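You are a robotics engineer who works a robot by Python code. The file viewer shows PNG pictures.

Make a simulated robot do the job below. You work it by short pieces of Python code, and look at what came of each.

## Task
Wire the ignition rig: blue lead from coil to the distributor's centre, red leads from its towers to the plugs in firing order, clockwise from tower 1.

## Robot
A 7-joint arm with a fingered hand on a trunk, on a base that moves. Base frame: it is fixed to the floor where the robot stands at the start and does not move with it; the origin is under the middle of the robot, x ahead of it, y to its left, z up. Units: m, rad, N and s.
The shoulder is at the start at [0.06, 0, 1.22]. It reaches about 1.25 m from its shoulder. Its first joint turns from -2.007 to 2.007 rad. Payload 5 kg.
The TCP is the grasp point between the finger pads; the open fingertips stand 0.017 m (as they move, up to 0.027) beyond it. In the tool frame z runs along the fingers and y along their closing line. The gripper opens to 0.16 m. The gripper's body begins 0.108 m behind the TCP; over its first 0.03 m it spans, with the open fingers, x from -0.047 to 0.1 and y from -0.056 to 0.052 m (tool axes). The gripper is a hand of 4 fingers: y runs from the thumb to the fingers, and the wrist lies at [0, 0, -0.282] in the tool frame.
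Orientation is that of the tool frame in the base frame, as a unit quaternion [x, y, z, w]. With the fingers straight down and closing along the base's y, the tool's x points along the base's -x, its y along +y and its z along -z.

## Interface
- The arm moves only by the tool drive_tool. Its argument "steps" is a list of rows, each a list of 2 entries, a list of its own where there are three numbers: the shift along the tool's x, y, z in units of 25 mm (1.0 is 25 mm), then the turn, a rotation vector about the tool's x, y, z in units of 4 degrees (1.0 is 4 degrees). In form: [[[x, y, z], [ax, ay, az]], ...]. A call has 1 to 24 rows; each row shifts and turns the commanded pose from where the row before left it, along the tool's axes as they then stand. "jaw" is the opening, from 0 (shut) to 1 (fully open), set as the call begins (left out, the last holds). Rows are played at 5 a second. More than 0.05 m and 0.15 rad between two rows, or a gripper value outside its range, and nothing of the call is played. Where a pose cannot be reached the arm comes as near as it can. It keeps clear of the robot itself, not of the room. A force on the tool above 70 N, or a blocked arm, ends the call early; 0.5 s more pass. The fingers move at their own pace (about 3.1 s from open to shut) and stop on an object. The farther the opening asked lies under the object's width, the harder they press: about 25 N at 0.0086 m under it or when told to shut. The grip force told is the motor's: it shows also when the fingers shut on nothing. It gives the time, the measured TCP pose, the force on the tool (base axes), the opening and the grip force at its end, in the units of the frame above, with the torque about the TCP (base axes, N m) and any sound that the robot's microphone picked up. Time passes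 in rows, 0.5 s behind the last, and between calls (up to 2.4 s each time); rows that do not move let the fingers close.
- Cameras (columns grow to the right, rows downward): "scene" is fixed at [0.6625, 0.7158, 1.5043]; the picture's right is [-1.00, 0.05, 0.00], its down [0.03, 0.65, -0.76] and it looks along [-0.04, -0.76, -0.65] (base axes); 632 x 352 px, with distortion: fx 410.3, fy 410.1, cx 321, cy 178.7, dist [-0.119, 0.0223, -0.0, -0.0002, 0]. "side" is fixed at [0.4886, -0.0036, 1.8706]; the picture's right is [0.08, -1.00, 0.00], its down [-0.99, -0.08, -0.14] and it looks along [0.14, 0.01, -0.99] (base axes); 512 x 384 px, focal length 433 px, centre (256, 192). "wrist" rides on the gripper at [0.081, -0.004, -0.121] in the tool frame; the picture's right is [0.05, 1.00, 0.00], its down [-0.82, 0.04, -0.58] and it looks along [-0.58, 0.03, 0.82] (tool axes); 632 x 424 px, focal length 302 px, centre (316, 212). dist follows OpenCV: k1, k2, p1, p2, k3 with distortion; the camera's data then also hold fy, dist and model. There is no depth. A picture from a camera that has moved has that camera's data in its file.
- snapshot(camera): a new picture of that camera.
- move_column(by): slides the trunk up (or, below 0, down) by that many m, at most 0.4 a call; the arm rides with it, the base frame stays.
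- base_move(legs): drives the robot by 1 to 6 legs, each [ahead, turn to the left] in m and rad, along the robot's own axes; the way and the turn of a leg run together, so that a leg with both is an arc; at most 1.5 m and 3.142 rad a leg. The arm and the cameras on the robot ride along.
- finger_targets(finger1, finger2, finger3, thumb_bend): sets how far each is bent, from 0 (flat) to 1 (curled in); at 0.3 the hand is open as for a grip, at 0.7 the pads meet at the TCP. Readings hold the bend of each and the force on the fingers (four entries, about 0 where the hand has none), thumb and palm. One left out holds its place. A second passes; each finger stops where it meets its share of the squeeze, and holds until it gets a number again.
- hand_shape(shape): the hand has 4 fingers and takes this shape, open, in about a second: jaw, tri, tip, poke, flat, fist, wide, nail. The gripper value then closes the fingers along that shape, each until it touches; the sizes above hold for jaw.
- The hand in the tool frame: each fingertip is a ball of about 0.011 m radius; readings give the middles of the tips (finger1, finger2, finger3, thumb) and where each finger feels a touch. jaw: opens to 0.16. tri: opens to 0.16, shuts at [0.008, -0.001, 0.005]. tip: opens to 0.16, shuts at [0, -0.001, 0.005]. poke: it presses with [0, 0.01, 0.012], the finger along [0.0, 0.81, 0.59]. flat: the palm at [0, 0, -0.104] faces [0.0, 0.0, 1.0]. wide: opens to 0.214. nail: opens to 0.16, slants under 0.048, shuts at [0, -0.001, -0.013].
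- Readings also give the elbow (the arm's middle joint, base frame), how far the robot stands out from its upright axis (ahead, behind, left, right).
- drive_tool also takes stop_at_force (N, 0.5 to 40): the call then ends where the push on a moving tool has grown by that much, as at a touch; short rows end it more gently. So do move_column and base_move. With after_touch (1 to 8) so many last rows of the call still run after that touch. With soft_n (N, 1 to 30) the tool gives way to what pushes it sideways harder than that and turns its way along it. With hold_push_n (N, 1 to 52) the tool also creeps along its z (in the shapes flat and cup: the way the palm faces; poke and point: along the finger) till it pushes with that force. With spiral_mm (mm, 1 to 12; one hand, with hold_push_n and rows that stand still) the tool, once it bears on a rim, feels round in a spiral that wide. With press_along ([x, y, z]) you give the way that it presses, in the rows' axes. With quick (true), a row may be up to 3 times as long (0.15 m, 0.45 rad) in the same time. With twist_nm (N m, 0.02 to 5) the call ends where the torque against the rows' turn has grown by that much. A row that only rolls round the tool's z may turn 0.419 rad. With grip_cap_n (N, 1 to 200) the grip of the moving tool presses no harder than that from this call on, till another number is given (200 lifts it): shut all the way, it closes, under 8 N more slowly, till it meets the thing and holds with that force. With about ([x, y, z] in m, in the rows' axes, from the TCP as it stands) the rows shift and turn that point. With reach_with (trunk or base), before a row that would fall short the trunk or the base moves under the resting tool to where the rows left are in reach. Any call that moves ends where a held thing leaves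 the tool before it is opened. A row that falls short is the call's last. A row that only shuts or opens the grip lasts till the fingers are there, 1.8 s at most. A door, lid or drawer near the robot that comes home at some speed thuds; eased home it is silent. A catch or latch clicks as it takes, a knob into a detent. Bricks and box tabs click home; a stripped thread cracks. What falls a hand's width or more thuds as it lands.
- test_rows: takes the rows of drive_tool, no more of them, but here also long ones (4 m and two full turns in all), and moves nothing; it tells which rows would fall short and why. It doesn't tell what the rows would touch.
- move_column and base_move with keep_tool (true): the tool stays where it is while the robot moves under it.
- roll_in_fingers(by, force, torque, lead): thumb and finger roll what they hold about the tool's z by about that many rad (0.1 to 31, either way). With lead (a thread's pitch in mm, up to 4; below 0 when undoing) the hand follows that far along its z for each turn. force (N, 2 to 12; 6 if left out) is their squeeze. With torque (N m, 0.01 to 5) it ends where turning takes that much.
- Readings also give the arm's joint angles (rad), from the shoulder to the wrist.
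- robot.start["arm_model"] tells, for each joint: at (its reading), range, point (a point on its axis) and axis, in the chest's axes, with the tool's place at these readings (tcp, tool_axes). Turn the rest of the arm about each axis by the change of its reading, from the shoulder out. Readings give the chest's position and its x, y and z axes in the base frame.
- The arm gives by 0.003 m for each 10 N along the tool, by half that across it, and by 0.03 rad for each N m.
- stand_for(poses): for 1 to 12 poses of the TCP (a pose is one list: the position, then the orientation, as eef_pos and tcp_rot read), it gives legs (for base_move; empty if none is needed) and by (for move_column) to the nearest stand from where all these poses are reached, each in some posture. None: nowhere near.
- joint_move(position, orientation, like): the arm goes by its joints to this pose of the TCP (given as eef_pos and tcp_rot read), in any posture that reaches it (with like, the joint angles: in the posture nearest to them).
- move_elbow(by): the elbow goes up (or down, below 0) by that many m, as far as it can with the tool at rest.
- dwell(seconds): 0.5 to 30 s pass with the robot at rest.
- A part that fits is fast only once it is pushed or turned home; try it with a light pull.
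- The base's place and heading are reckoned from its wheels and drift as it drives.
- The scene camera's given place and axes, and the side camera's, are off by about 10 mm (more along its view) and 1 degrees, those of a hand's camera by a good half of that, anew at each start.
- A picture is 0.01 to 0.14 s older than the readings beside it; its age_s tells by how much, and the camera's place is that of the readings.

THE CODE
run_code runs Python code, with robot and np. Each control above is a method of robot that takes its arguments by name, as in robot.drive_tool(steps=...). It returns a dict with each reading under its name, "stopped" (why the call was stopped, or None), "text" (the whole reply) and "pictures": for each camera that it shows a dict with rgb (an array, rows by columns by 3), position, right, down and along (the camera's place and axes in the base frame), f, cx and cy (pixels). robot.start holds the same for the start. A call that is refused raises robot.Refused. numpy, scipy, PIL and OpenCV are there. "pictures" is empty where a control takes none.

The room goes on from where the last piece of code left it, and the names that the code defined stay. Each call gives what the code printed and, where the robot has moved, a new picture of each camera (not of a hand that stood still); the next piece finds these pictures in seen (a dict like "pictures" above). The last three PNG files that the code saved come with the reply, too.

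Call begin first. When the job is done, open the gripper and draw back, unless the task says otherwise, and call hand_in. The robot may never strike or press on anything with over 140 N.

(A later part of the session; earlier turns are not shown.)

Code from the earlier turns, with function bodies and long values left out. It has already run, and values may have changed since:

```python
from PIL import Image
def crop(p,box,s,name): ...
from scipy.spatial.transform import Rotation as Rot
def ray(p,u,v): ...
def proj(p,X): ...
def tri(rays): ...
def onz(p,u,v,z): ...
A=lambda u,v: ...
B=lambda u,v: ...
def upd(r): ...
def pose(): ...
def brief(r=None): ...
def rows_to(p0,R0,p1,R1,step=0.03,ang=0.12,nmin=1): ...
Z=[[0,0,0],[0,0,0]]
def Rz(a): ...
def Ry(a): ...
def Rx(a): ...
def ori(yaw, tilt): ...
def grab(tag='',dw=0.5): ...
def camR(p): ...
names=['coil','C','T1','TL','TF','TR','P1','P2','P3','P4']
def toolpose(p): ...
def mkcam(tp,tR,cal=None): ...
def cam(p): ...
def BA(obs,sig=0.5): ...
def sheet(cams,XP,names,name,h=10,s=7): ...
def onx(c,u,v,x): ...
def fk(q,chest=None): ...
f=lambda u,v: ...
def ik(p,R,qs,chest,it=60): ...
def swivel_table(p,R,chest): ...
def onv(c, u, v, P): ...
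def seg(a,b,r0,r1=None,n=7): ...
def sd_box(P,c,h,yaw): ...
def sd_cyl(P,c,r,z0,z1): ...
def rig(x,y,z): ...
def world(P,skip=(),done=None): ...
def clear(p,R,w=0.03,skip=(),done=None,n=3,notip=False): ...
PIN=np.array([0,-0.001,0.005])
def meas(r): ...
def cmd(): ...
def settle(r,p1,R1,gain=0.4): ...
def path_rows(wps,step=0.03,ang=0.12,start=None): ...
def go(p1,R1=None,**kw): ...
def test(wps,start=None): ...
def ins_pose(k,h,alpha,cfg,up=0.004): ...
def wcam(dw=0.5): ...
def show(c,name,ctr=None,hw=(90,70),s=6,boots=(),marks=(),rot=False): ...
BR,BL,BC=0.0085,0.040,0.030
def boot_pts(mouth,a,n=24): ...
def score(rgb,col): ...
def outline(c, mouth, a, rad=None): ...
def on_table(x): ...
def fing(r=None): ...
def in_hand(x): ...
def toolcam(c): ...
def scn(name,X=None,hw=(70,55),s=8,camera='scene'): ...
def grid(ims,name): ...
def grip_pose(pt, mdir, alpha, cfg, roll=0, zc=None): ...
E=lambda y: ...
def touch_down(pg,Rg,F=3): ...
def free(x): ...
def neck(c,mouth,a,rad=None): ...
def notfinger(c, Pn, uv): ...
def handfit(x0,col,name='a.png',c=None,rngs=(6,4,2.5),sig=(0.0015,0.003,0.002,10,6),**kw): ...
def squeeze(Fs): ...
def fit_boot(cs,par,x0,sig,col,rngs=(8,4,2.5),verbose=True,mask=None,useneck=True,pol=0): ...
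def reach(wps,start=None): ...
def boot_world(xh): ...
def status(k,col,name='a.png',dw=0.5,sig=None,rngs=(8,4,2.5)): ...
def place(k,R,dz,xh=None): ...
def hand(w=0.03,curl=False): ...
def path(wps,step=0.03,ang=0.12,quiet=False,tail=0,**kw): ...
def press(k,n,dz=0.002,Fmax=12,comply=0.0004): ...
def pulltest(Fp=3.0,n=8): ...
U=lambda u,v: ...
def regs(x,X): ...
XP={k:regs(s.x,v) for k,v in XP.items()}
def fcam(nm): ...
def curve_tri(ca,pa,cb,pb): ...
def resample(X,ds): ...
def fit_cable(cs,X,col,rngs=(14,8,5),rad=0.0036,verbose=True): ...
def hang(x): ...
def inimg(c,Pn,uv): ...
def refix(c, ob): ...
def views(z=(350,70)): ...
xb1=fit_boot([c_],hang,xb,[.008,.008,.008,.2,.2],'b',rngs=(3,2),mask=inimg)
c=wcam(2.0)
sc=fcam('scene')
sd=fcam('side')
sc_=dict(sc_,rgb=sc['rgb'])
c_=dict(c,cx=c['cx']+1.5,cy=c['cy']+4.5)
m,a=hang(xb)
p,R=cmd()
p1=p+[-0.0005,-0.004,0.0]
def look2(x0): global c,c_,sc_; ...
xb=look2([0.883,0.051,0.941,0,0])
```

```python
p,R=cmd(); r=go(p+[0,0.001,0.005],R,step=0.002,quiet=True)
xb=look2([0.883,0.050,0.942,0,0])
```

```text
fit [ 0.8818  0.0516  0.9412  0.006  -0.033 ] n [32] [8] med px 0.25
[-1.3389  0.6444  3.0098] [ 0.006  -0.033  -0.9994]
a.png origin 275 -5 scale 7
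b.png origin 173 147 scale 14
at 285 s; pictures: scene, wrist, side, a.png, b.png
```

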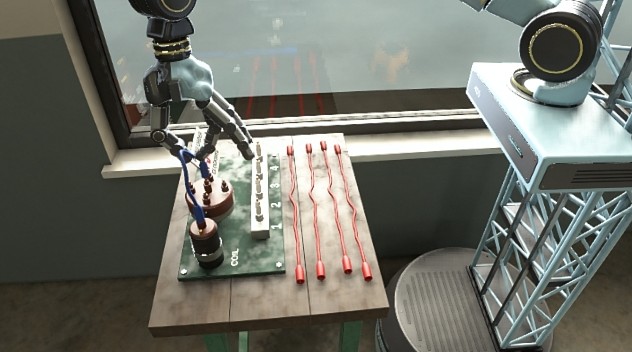

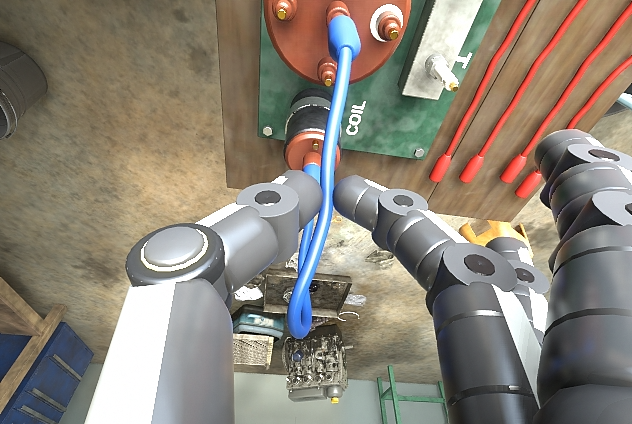

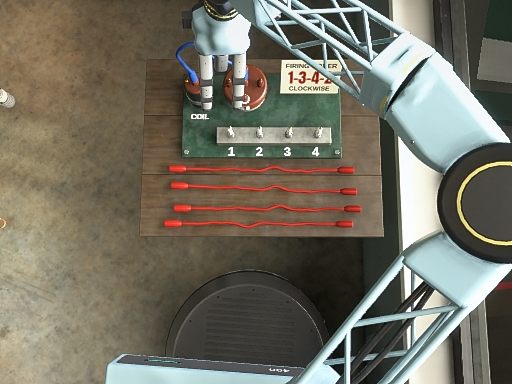

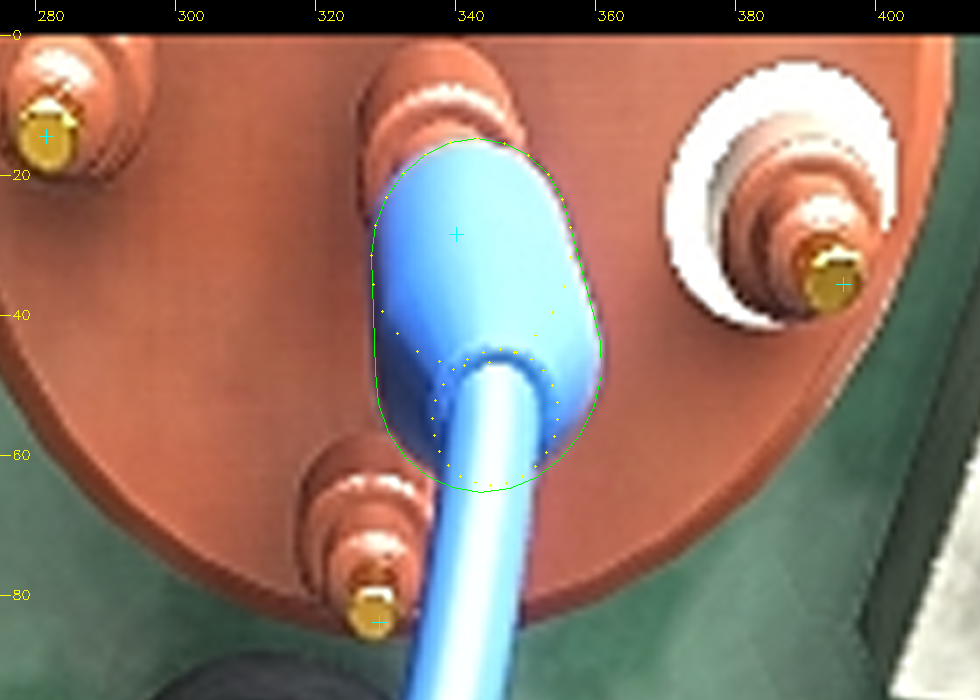

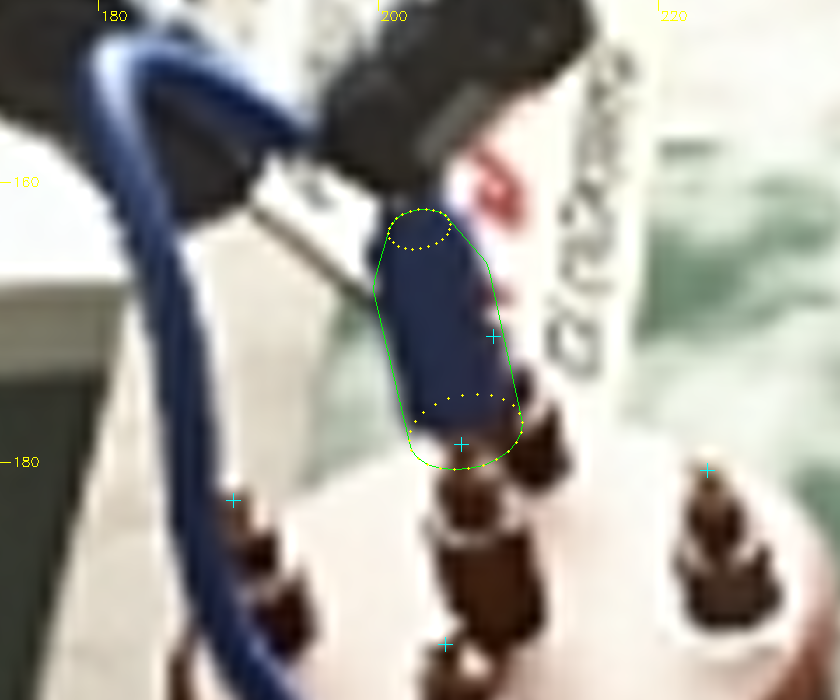

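```python
p,R=cmd(); r=path([(p+[0.0015,-0.0012,0],R),(p+[0.0015,-0.002,-0.012],R)],step=0.001,quiet=True)
xb=look2([0.883,0.051,0.932,0,0])
```

```text
fit [ 0.8825  0.0508  0.9302 -0.0254 -0.0121] n [30] [9] med px 0.26
[-0.5591 -0.1188 -7.9616] [-0.0254 -0.0121 -0.9996]
a.png origin 275 -5 scale 7
b.png origin 173 147 scale 14
at 290 s; pictures: scene, wrist, side, a.png, b.png
```

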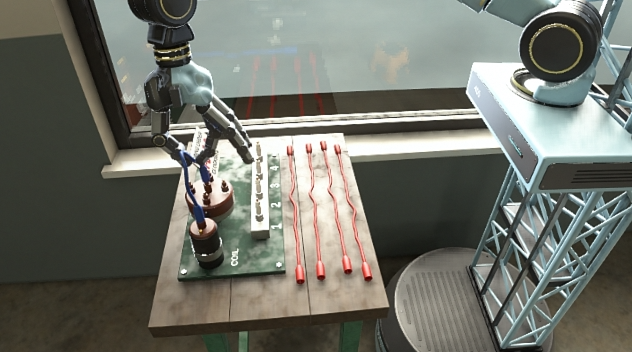

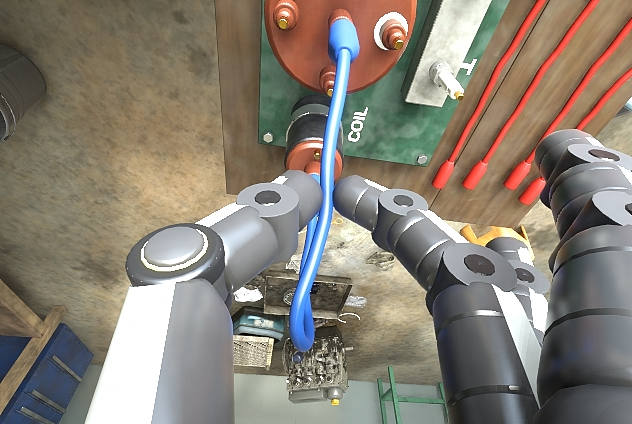

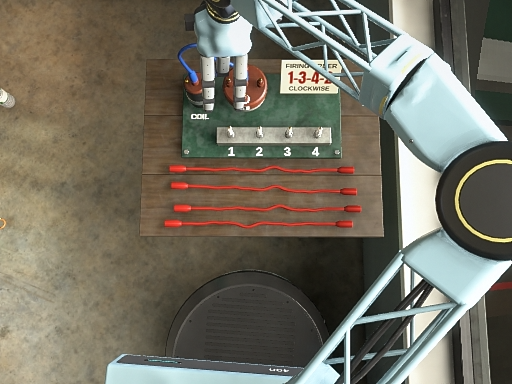

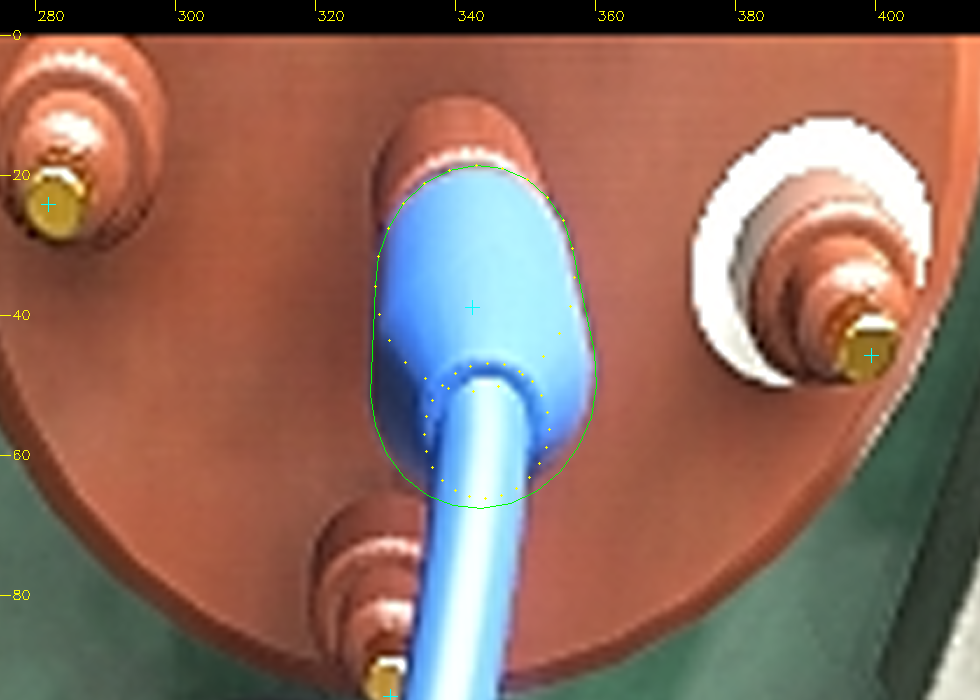

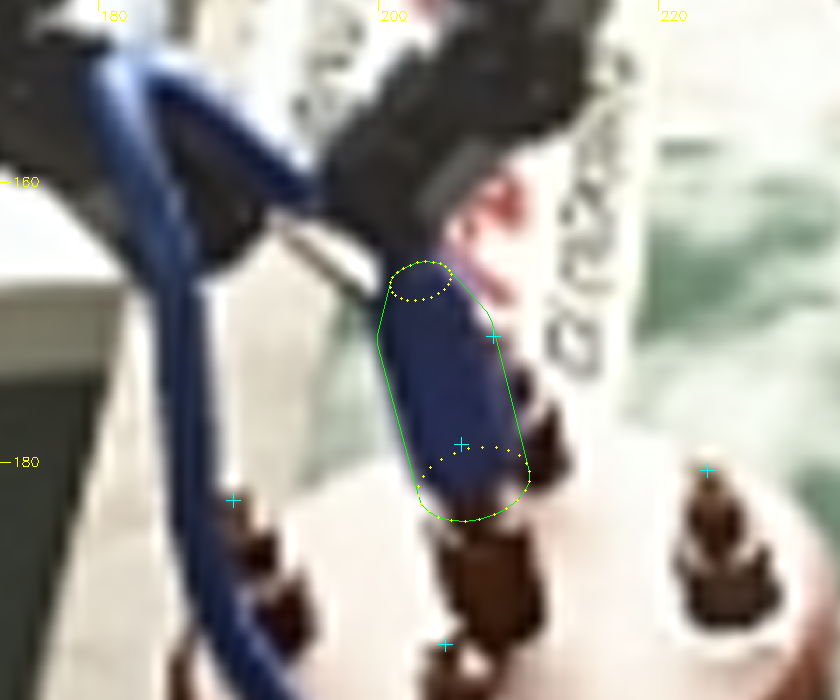

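```python
p,R=cmd(); r=path([(p+[0,-0.001,-0.007],R),(p+[0,-0.008,-0.014],R)],step=0.001,quiet=True); print(r['contact_force'])
xb=look2([0.883,0.051,0.927,0,0]); import shutil; shutil.copy('b.png','c.png')
r=upd(robot.drive_tool(steps=[Z]*6,jaw=0.012/0.16)); r=upd(robot.drive_tool(steps=[Z]*6,jaw=0.03/0.16))
xb=look2(xb)
```

```text
[0.6, -0.6, 0.3]
fit [0.8824 0.0505 0.926  0.0365 0.096 ] n [15] [2] med px 0.32
[ -0.6662  -0.4343 -12.1041] [ 0.0363  0.0955 -0.9948]
a.png origin 275 -5 scale 7
b.png origin 173 147 scale 14
fit [0.8837 0.055  0.9261 0.0645 0.2692] n [4] [5] med px 0.21
[  0.6029   4.0821 -12.0425] [ 0.0622  0.2595 -0.9637]
a.png origin 275 -5 scale 7
b.png origin 173 147 scale 14
at 302 s; pictures: scene, wrist, side, c.png, a.png, b.png
```

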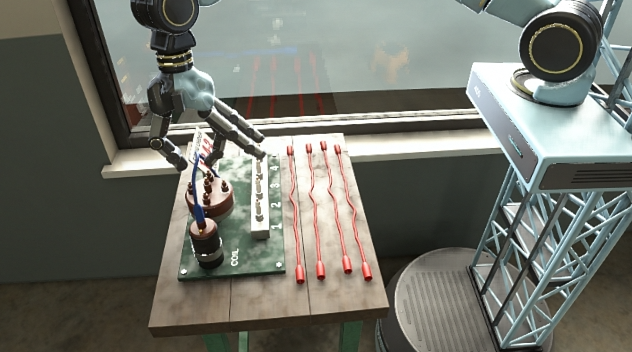

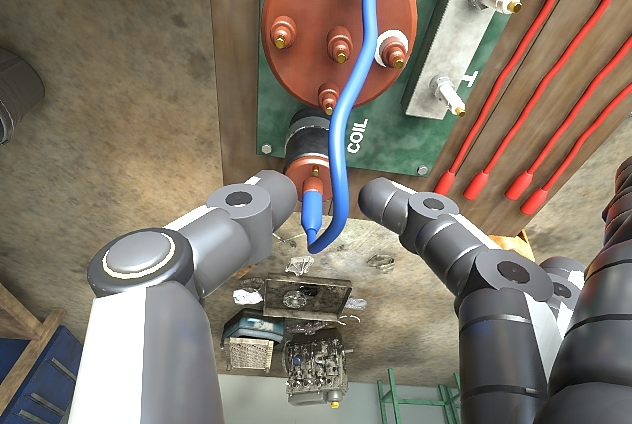

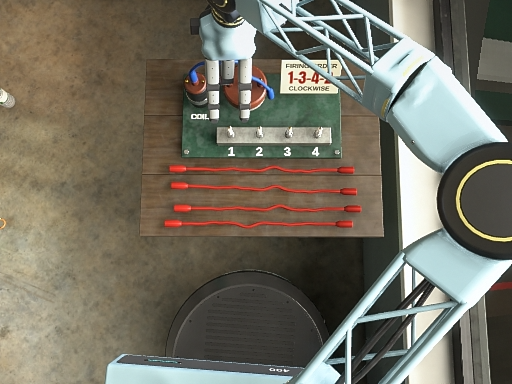

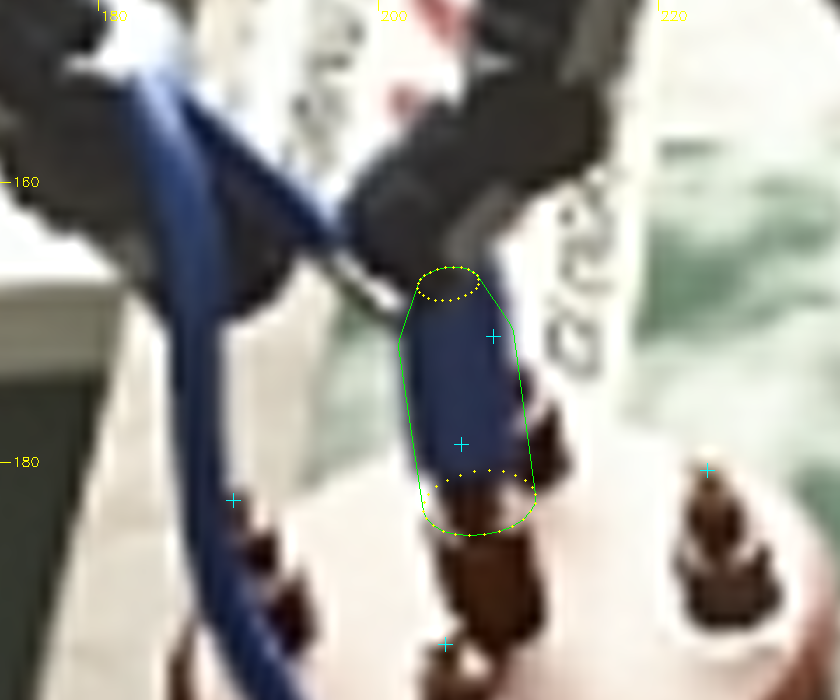

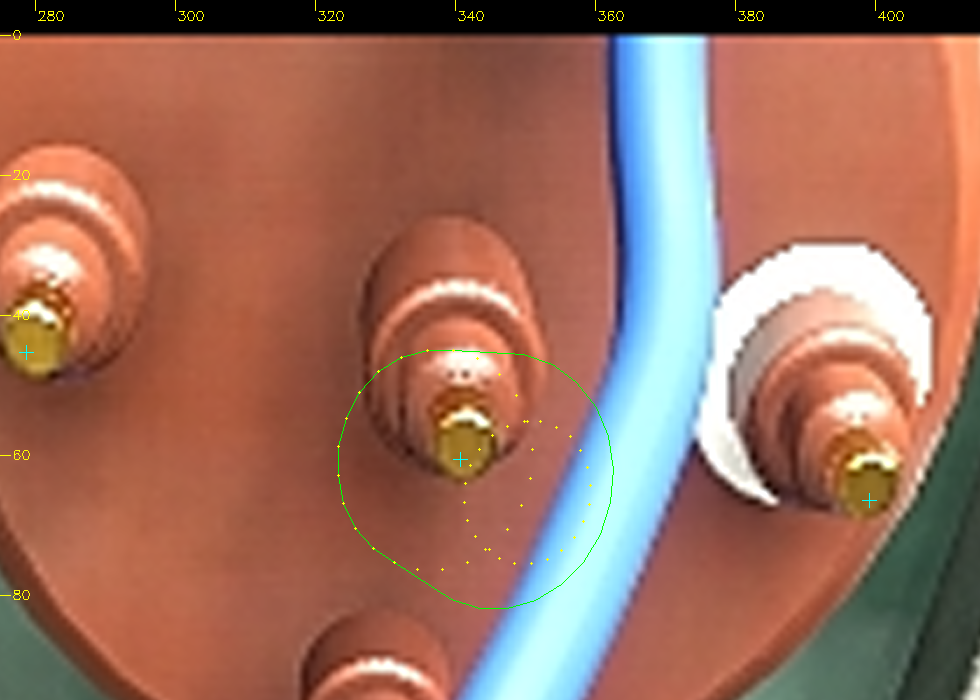

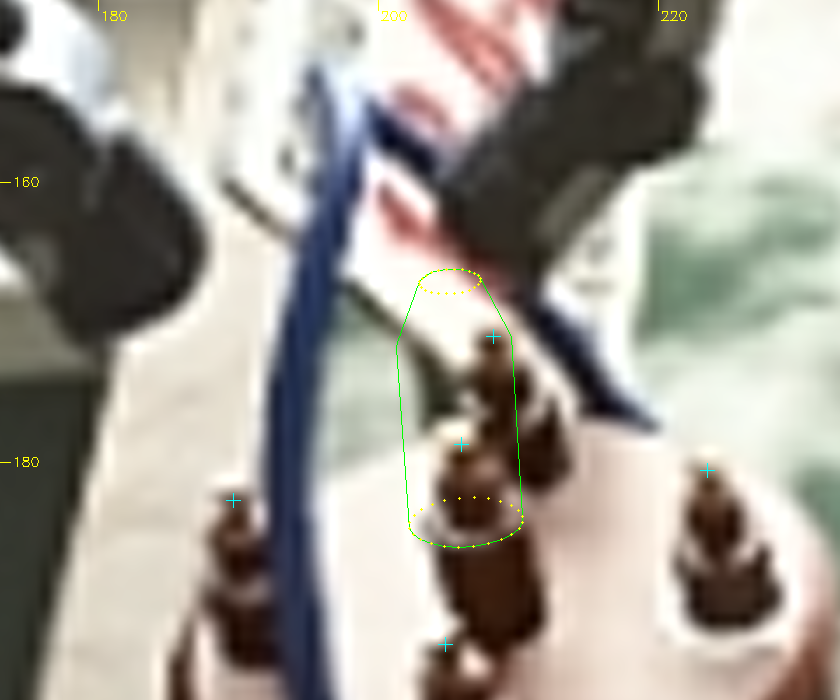

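```python
p,R=cmd(); go(p+[0,0,0.04],R,quiet=True,jaw=0.05/0.16)
W=[([0.85,0.02,1.05],ori(80,10)),([0.83,-0.02,1.01],ori(60,10))]
if reach(W): path(W)
e1=wcam(); sd=fcam('side'); sc=fcam('scene')
show(e1,'a.png',ctr=(326,140),hw=(170,130),s=3,marks=[XP[k] for k in names])
show(sd,'c.png',ctr=(245,85),hw=(65,45),s=8,marks=[XP[k] for k in names])
show(sc,'b.png',ctr=(210,185),hw=(40,40),s=11,marks=[XP[k] for k in names])
```

```text
pos [0.83, -0.0201, 1.0103] q [-0.496, 0.864, 0.045, 0.079] F [-1.1, 0.2, -0.8] T [-0.02, -0.02, 0.01] open 0.05 ff 0.0 stop None t 304.1
  err mm [ 0.  -0.1  0.3] deg [ 0.35 -0.25 -0.29] q [0.935, 1.014, 1.229, 1.897, -1.035, 0.942, -1.895] elbow [0.4679, -0.3263, 1.4728]
a.png origin 156 10 scale 3
c.png origin 180 40 scale 8
b.png origin 170 145 scale 11
at 305 s; pictures: scene, wrist, side, a.png, c.png, b.png
```

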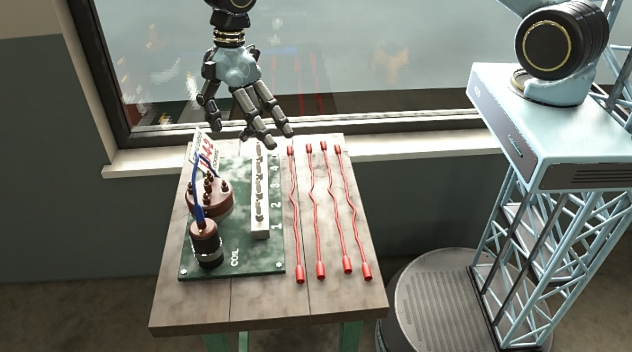

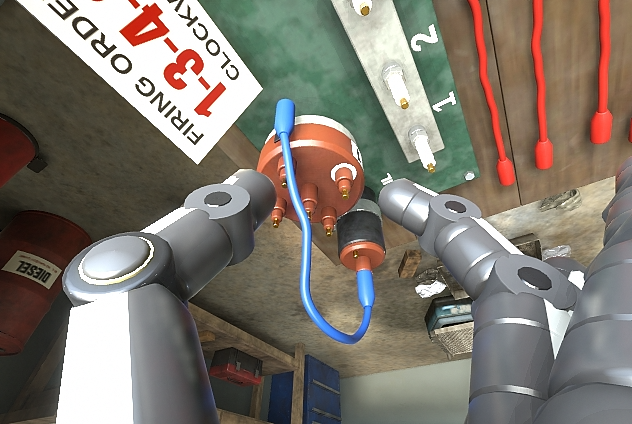

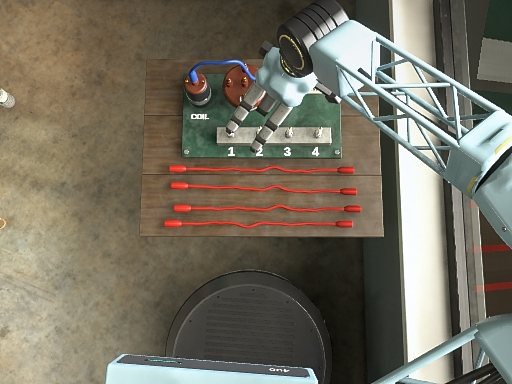

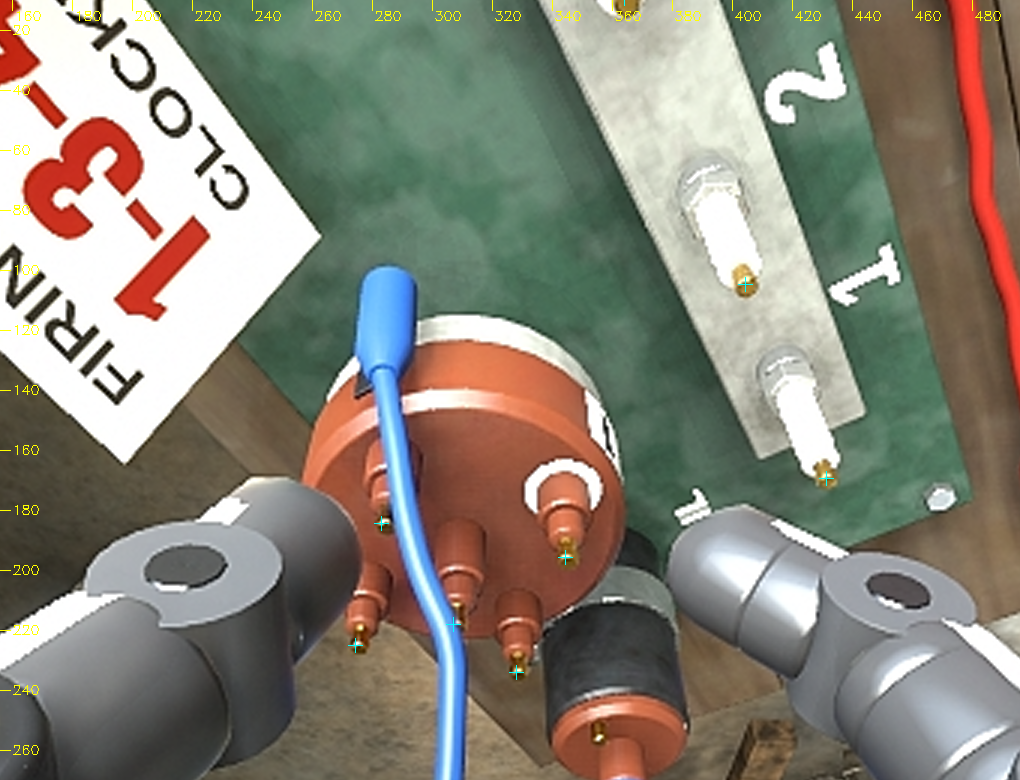

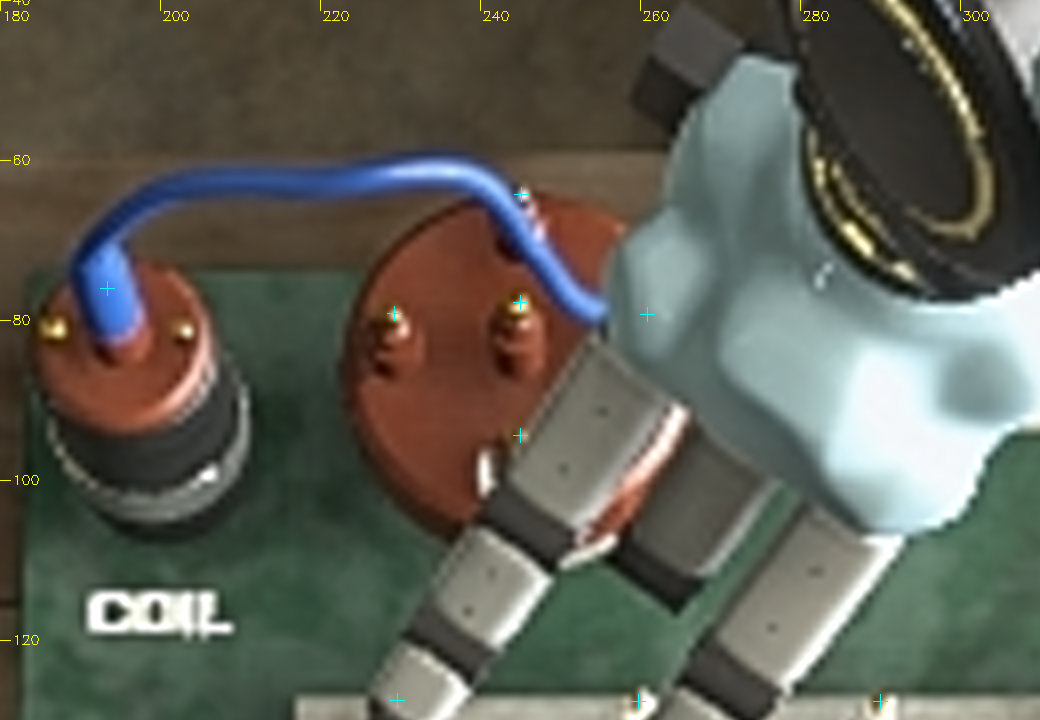

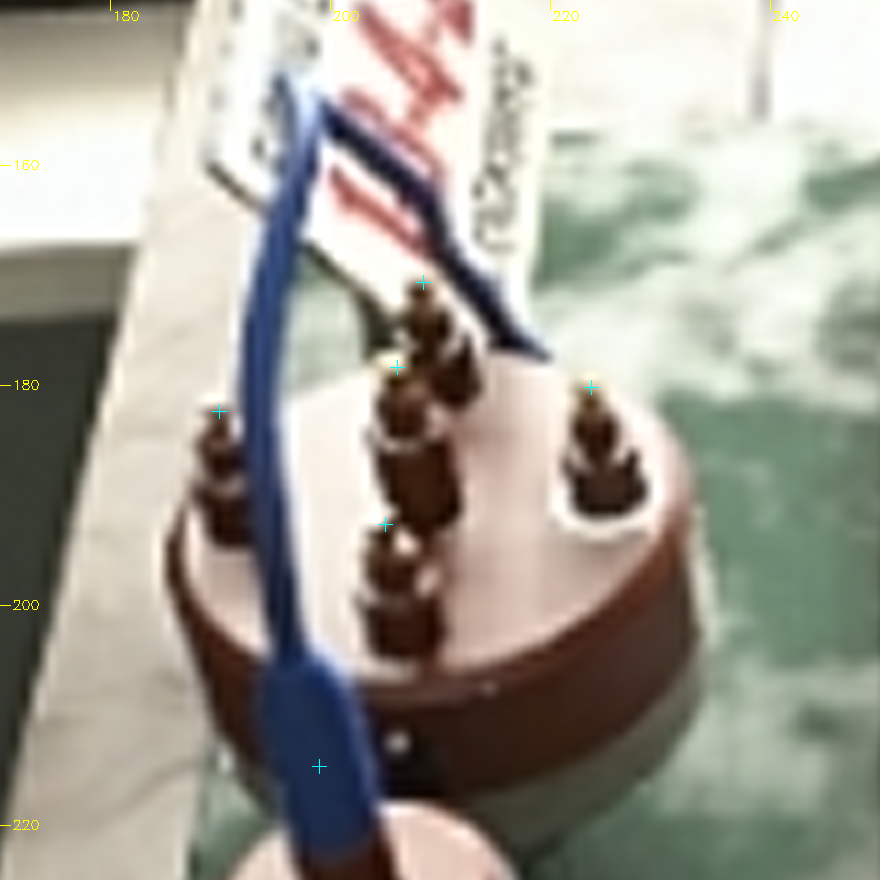

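```python
go([0.80,-0.03,0.99],ori(25,10)); e2=wcam()
o,d=ray(e1,156+388/3,10+285/3); m0=o+d*(0.86-o[2])/d[2]; o,d=ray(e1,156+383/3,10+378/3); n0=o+d*(0.898-o[2])/d[2]; print(m0,n0)
Image.fromarray(e2['rgb']).resize((1264,848),Image.BICUBIC).save('a.png')
```

```text
pos [0.8001, -0.0301, 0.9882] q [-0.215, 0.972, 0.019, 0.088] F [-0.1, -0.5, -1.1] T [-0.02, -0.02, 0.04] open 0.05 ff 0.2 stop None t 306.3
  err mm [ 0.1 -0.1 -1.8] deg [ 0.09 -0.33 -0.06] q [0.892, 0.855, 1.066, 2.035, -1.084, 0.735, -1.203] elbow [0.4529, -0.2805, 1.5315]
[ 0.8726 -0.0139  0.86  ] [ 0.8749 -0.0067  0.898 ]
at 307 s; pictures: scene, wrist, side, a.png
```

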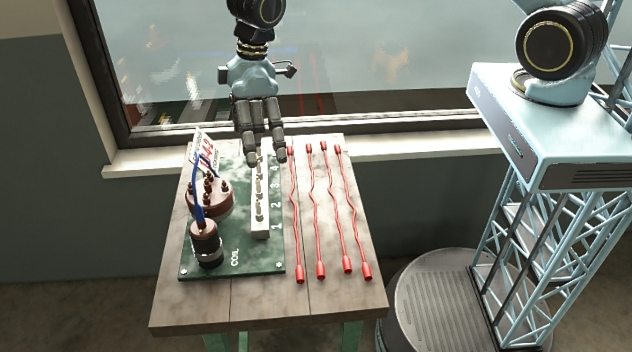

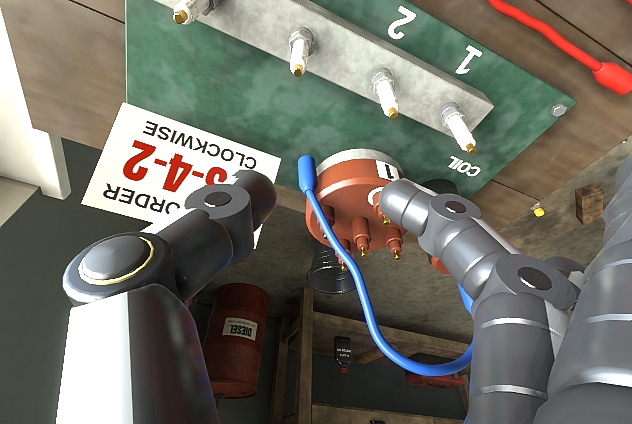

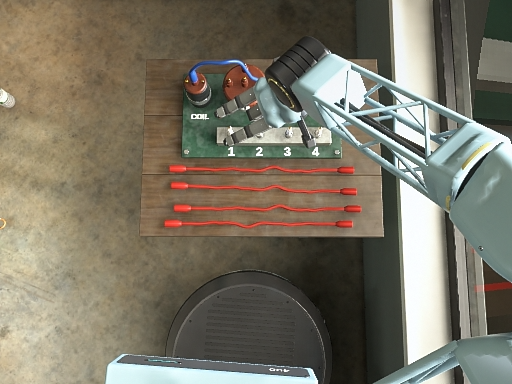

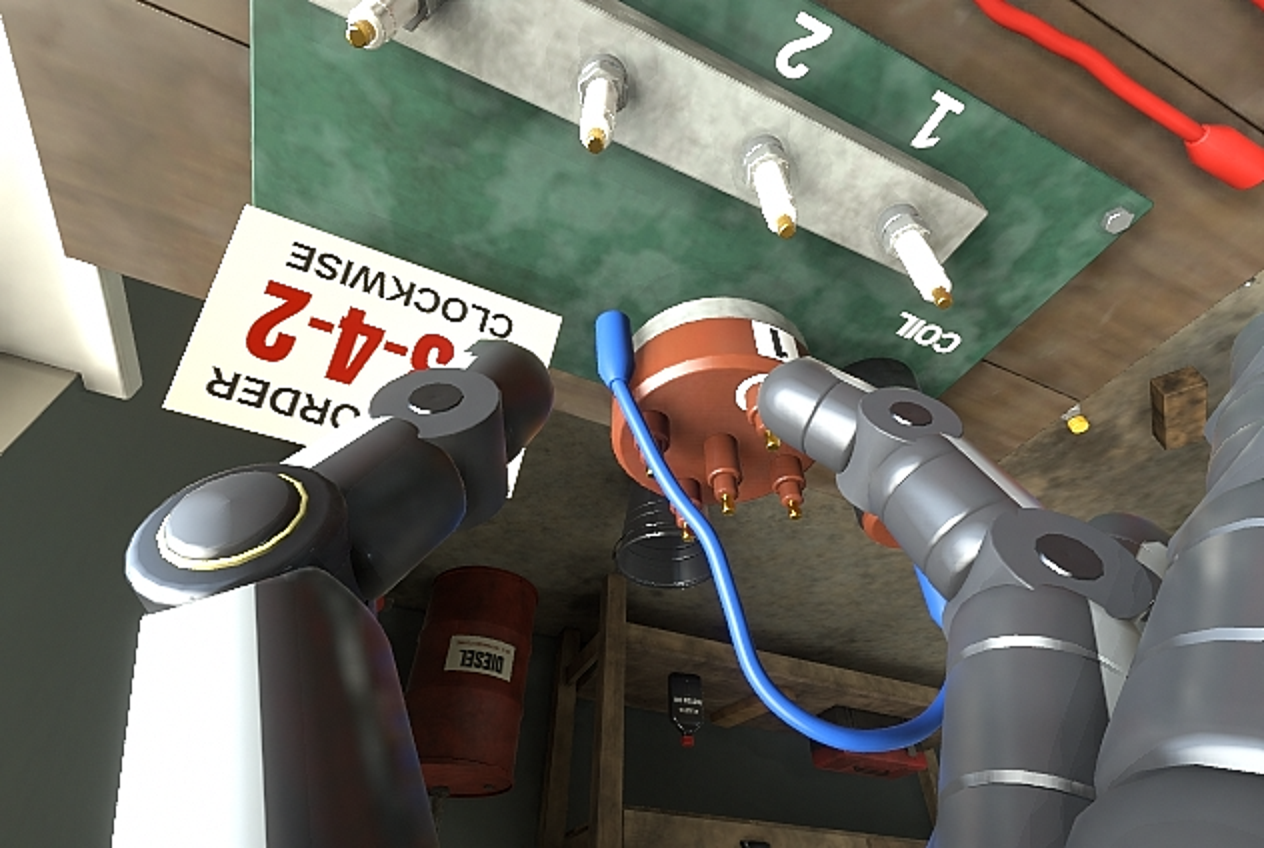

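```python
m0,e=tri([ray(e1,156+388/3,10+285/3),ray(e2,612/2,320/2)]); n0,e_=tri([ray(e1,156+383/3,10+378/3),ray(e2,617/2,383/2)]); print(m0,n0,e,e_,np.linalg.norm(m0-n0))
a0=m0-n0
xb=fit_boot([e1,e2],hang,np.r_[m0,a0[:2]/-a0[2]],[.005,.005,.005,.2,.2],'b',rngs=(4,3,2),mask=inimg); mB,aB=hang(xb); print(mB,aB)
CB=curve_tri(e1,[(289,150),(293,180),(301,205),(307,230),(305,265),(305,295),(320,322),(345,340)],e2,np.array([(617,383),(640,430),(665,480),(700,525),(722,580),(745,660),(780,708),(860,741),(925,725)])/2); print(CB)
CB=resample(np.r_[[mB-aB*BL],CB[:,:3],[XP['coil']+[0,0,0.025]]],0.008)
OBST={'cable':CB}
_world=world
def world(P,skip=(),done=None):
    W=_world(P,skip,done)
    for k,X in OBST.items():
        if k not in skip: W[k]=np.linalg.norm(P[:,None]-X[None],axis=2).min(1)-0.0036
    return W
def boot_grip(m,a,h,alpha,cfg,s):
    # tool pose for a boot (mouth m, axis a); h: heading of the fingers for an upright boot
    R=ori(h+180,-(90-alpha)) if cfg==2 else ori(h,90-alpha)
    ax=np.cross([0,0,-1.],a); ang=np.arcsin(np.linalg.norm(ax))
    if a[2]>0: ang=np.pi-ang
    R=Rot.from_rotvec(ax/max(np.linalg.norm(ax),1e-9)*ang).as_matrix()@R
    return m-a*s-R@PIN,R
out=[]
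for cfg in(1,2):
  for al in (20,30,40,50,60,70):
    for h in range(0,130,10):
        p,R=boot_grip(mB,aB,h,al,cfg,0.020); c1_=clear(p,R,0.026,n=1)[0]
        if c1_[0]>0: out.append((c1_[0],cfg,al,h,c1_))
for o in sorted(out,reverse=True)[:25]: print(o)
```

```text
[ 0.8759 -0.0102  0.8502] [ 0.8764 -0.0053  0.8936] [np.float64(0.00016987789307004196), np.float64(0.00016987789307009815)] [np.float64(0.0007616397727902952), np.float64(0.0007616397727902805)] 0.04359349324395444
fit [ 0.8745 -0.0118  0.8565 -0.0321 -0.1527] n [32, 32] [9, 7] med px 0.31
[ 0.8745 -0.0118  0.8565] [-0.0317 -0.1509 -0.988 ]
[[ 0.8721 -0.0008  0.9118  0.0634]
 [ 0.8748  0.0126  0.9328  0.0253]
 [ 0.8731  0.0239  0.9509  0.0904]
 [ 0.8728  0.034   0.9681  0.0905]
 [ 0.881   0.0473  0.9882  0.0001]
 [ 0.8868  0.059   1.005   0.0941]
 [ 0.884   0.0774  1.0183  0.0535]
 [ 0.8865  0.1287  1.0132  0.012 ]]
at 307 s; pictures: none, as the robot has not moved
```

```python
print('cable len',np.linalg.norm(np.diff(CB,axis=0),axis=1).sum())
CB=fit_cable([e1,e2],CB[1:18],'b',rngs=(6,4))
pt=CB[8]; Rg=ori(80,15); pg=pt-Rg@np.array([0,-0.001,0.004]); print(pt,clear(pg,Rg,0.024,n=4,skip=['cable']))
W=[([0.83,-0.03,1.03],ori(50,10)),(pg-Rg[:,2]*0.03+[0,-0.02,0.01],Rg)]
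if reach(W+[(pg,Rg)]):
    path(W,jaw=0.024/0.16,quiet=True); e3=wcam()
    CB=fit_cable([e1,e2,e3],CB,'b',rngs=(6,4),verbose=False); pt=CB[8]; pg=pt-Rg@np.array([0,-0.001,0.004]); print(pt)
    r=go(pg,Rg,step=0.004,stop_at_force=2.5); c=wcam(); show(c,'a.png',marks=list(CB)+[XP[k] for k in names])
```

```text
cable len 0.2605982261381659
[[ 0.8761 -0.0009  0.9029  2.    ]
 [ 0.8758  0.0019  0.9096  2.    ]
 [ 0.8764  0.0054  0.9157  2.    ]
 [ 0.8769  0.0094  0.9224  2.    ]
 [ 0.8776  0.0135  0.9294  2.    ]
 [ 0.8774  0.0174  0.9366  2.    ]
 [ 0.8771  0.0217  0.9434  2.    ]
 [ 0.8764  0.0264  0.9496  2.    ]
 [ 0.8751  0.0307  0.9562  2.    ]
 [ 0.8743  0.0343  0.9631  2.    ]
 [ 0.875   0.0378  0.9699  2.    ]
 [ 0.8769  0.0413  0.9767  2.    ]
 [ 0.8789  0.0448  0.9836  2.    ]
 [ 0.8812  0.0484  0.9903  2.    ]
 [ 0.8837  0.0522  0.9969  2.    ]
 [ 0.8854  0.0562  1.0037  2.    ]
 [ 0.8856  0.0609  1.01    2.    ]]
[0.8751 0.0307 0.9562] [(12.3, 'ftip', 'T1'), (12.6, 'ttip', 'TR'), (14.9, 'ttip', 'C'), (20.7, 'ttip', 'TF')]
[0.8744 0.0299 0.9566]
pos [0.8746, 0.0287, 0.9602] q [-0.638, 0.76, 0.084, 0.098] F [0.9, -0.5, 0.2] T [0.01, -0.02, -0.02] open 0.0244 ff 0.0 stop None t 312.3
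  err mm [ 1.3 -0.4 -0.2] deg [-0.15  0.18  0.04] q [0.833, 1.204, 1.239, 1.745, -1.068, 0.997, -2.258] elbow [0.5262, -0.3191, 1.385]
a.png origin 236 130 scale 6
at 313 s; pictures: scene, wrist, side, a.png
```

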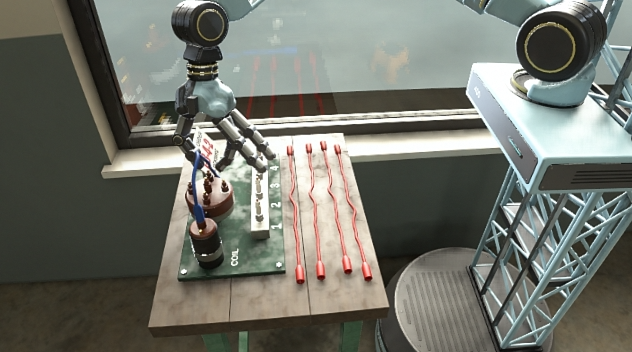

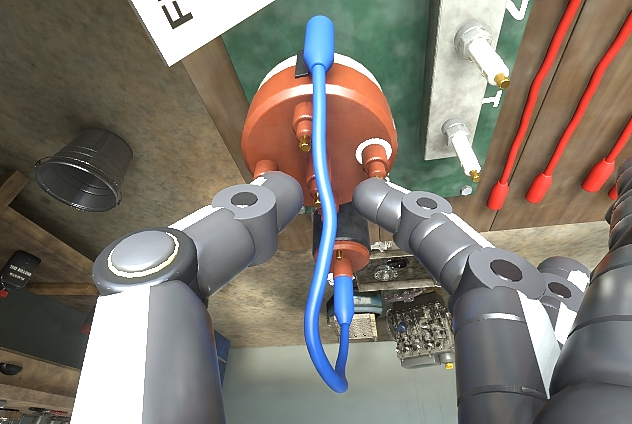

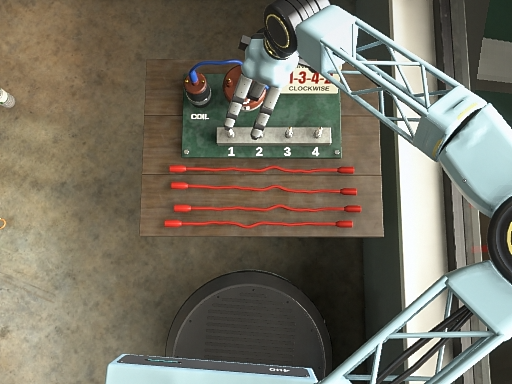

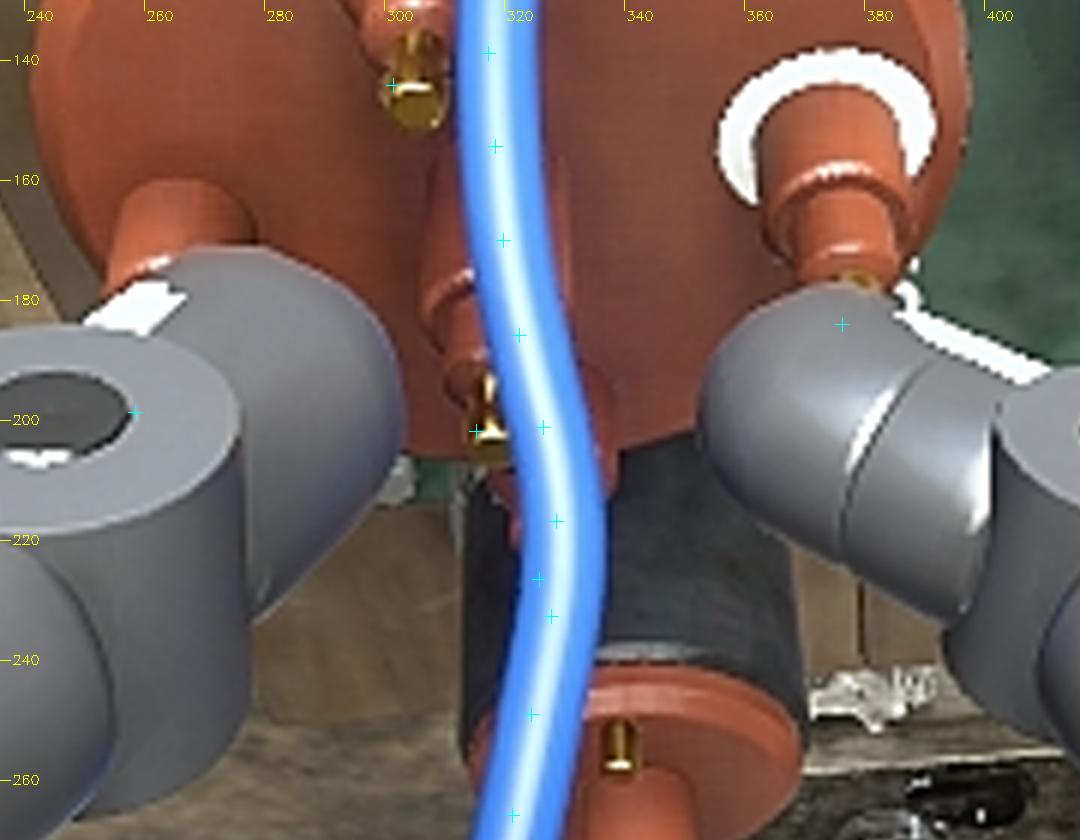

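```python
r=upd(robot.drive_tool(steps=[Z]*10,jaw=0.0,grip_cap_n=3)); squeeze((6,))
W=[([0.852,0.020,0.972],ori(80,12)),([0.838,-0.002,0.978],ori(78,0))]
if reach(W): r=path(W,step=0.004,ang=0.03,stop_at_force=3)
c=wcam(2); Image.fromarray(c['rgb']).resize((948,636),Image.BICUBIC).save('a.png')
r=upd(robot.drive_tool(steps=[Z]*6,jaw=0.012/0.16)); r=upd(robot.drive_tool(steps=[Z]*6,jaw=0.05/0.16))
p,R=cmd(); go(p+[-0.005,-0.03,0.03],ori(70,10),quiet=True)
e1=wcam(2); Image.fromarray(e1['rgb']).resize((948,636),Image.BICUBIC).save('b.png')
go([0.79,-0.04,1.0],ori(25,10)); e2=wcam(); Image.fromarray(e2['rgb']).resize((948,636),Image.BICUBIC).save('c.png')
```

```text
tips [-0.0003, 0.0109, 0.0071] [0.0001, -0.0169, 0.0058] ff [0.0, 0.0, 0.1, 0.1, 0.0, 0.0] touch None mF [0.0, 0.0, 0.06] open 0.0 grip 5.8
pos [0.8392, -0.0019, 0.9769] q [-0.628, 0.779, -0.003, 0.0] F [0.2, 0.2, 0.9] T [0.0, -0.01, -0.01] open 0.0 ff 5.7 stop None t 320.6
  err mm [ 1.2  0.1 -1.1] deg [-0.27 -0.22 -0.25] q [0.778, 1.065, 1.173, 1.819, -1.129, 1.105, -2.1] elbow [0.5242, -0.2855, 1.45]
pos [0.7904, -0.0407, 1.001] q [-0.215, 0.972, 0.019, 0.088] F [-0.5, -0.3, -0.2] T [0.02, 0.0, 0.04] open 0.0488 ff 0.0 stop None t 332.3
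  err mm [ 0.4 -0.7  1. ] deg [ 0.09 -0.33 -0.06] q [0.935, 0.836, 1.094, 2.054, -1.066, 0.744, -1.223] elbow [0.4392, -0.2869, 1.5437]
at 333 s; pictures: scene, wrist, side, a.png, b.png, c.png
```

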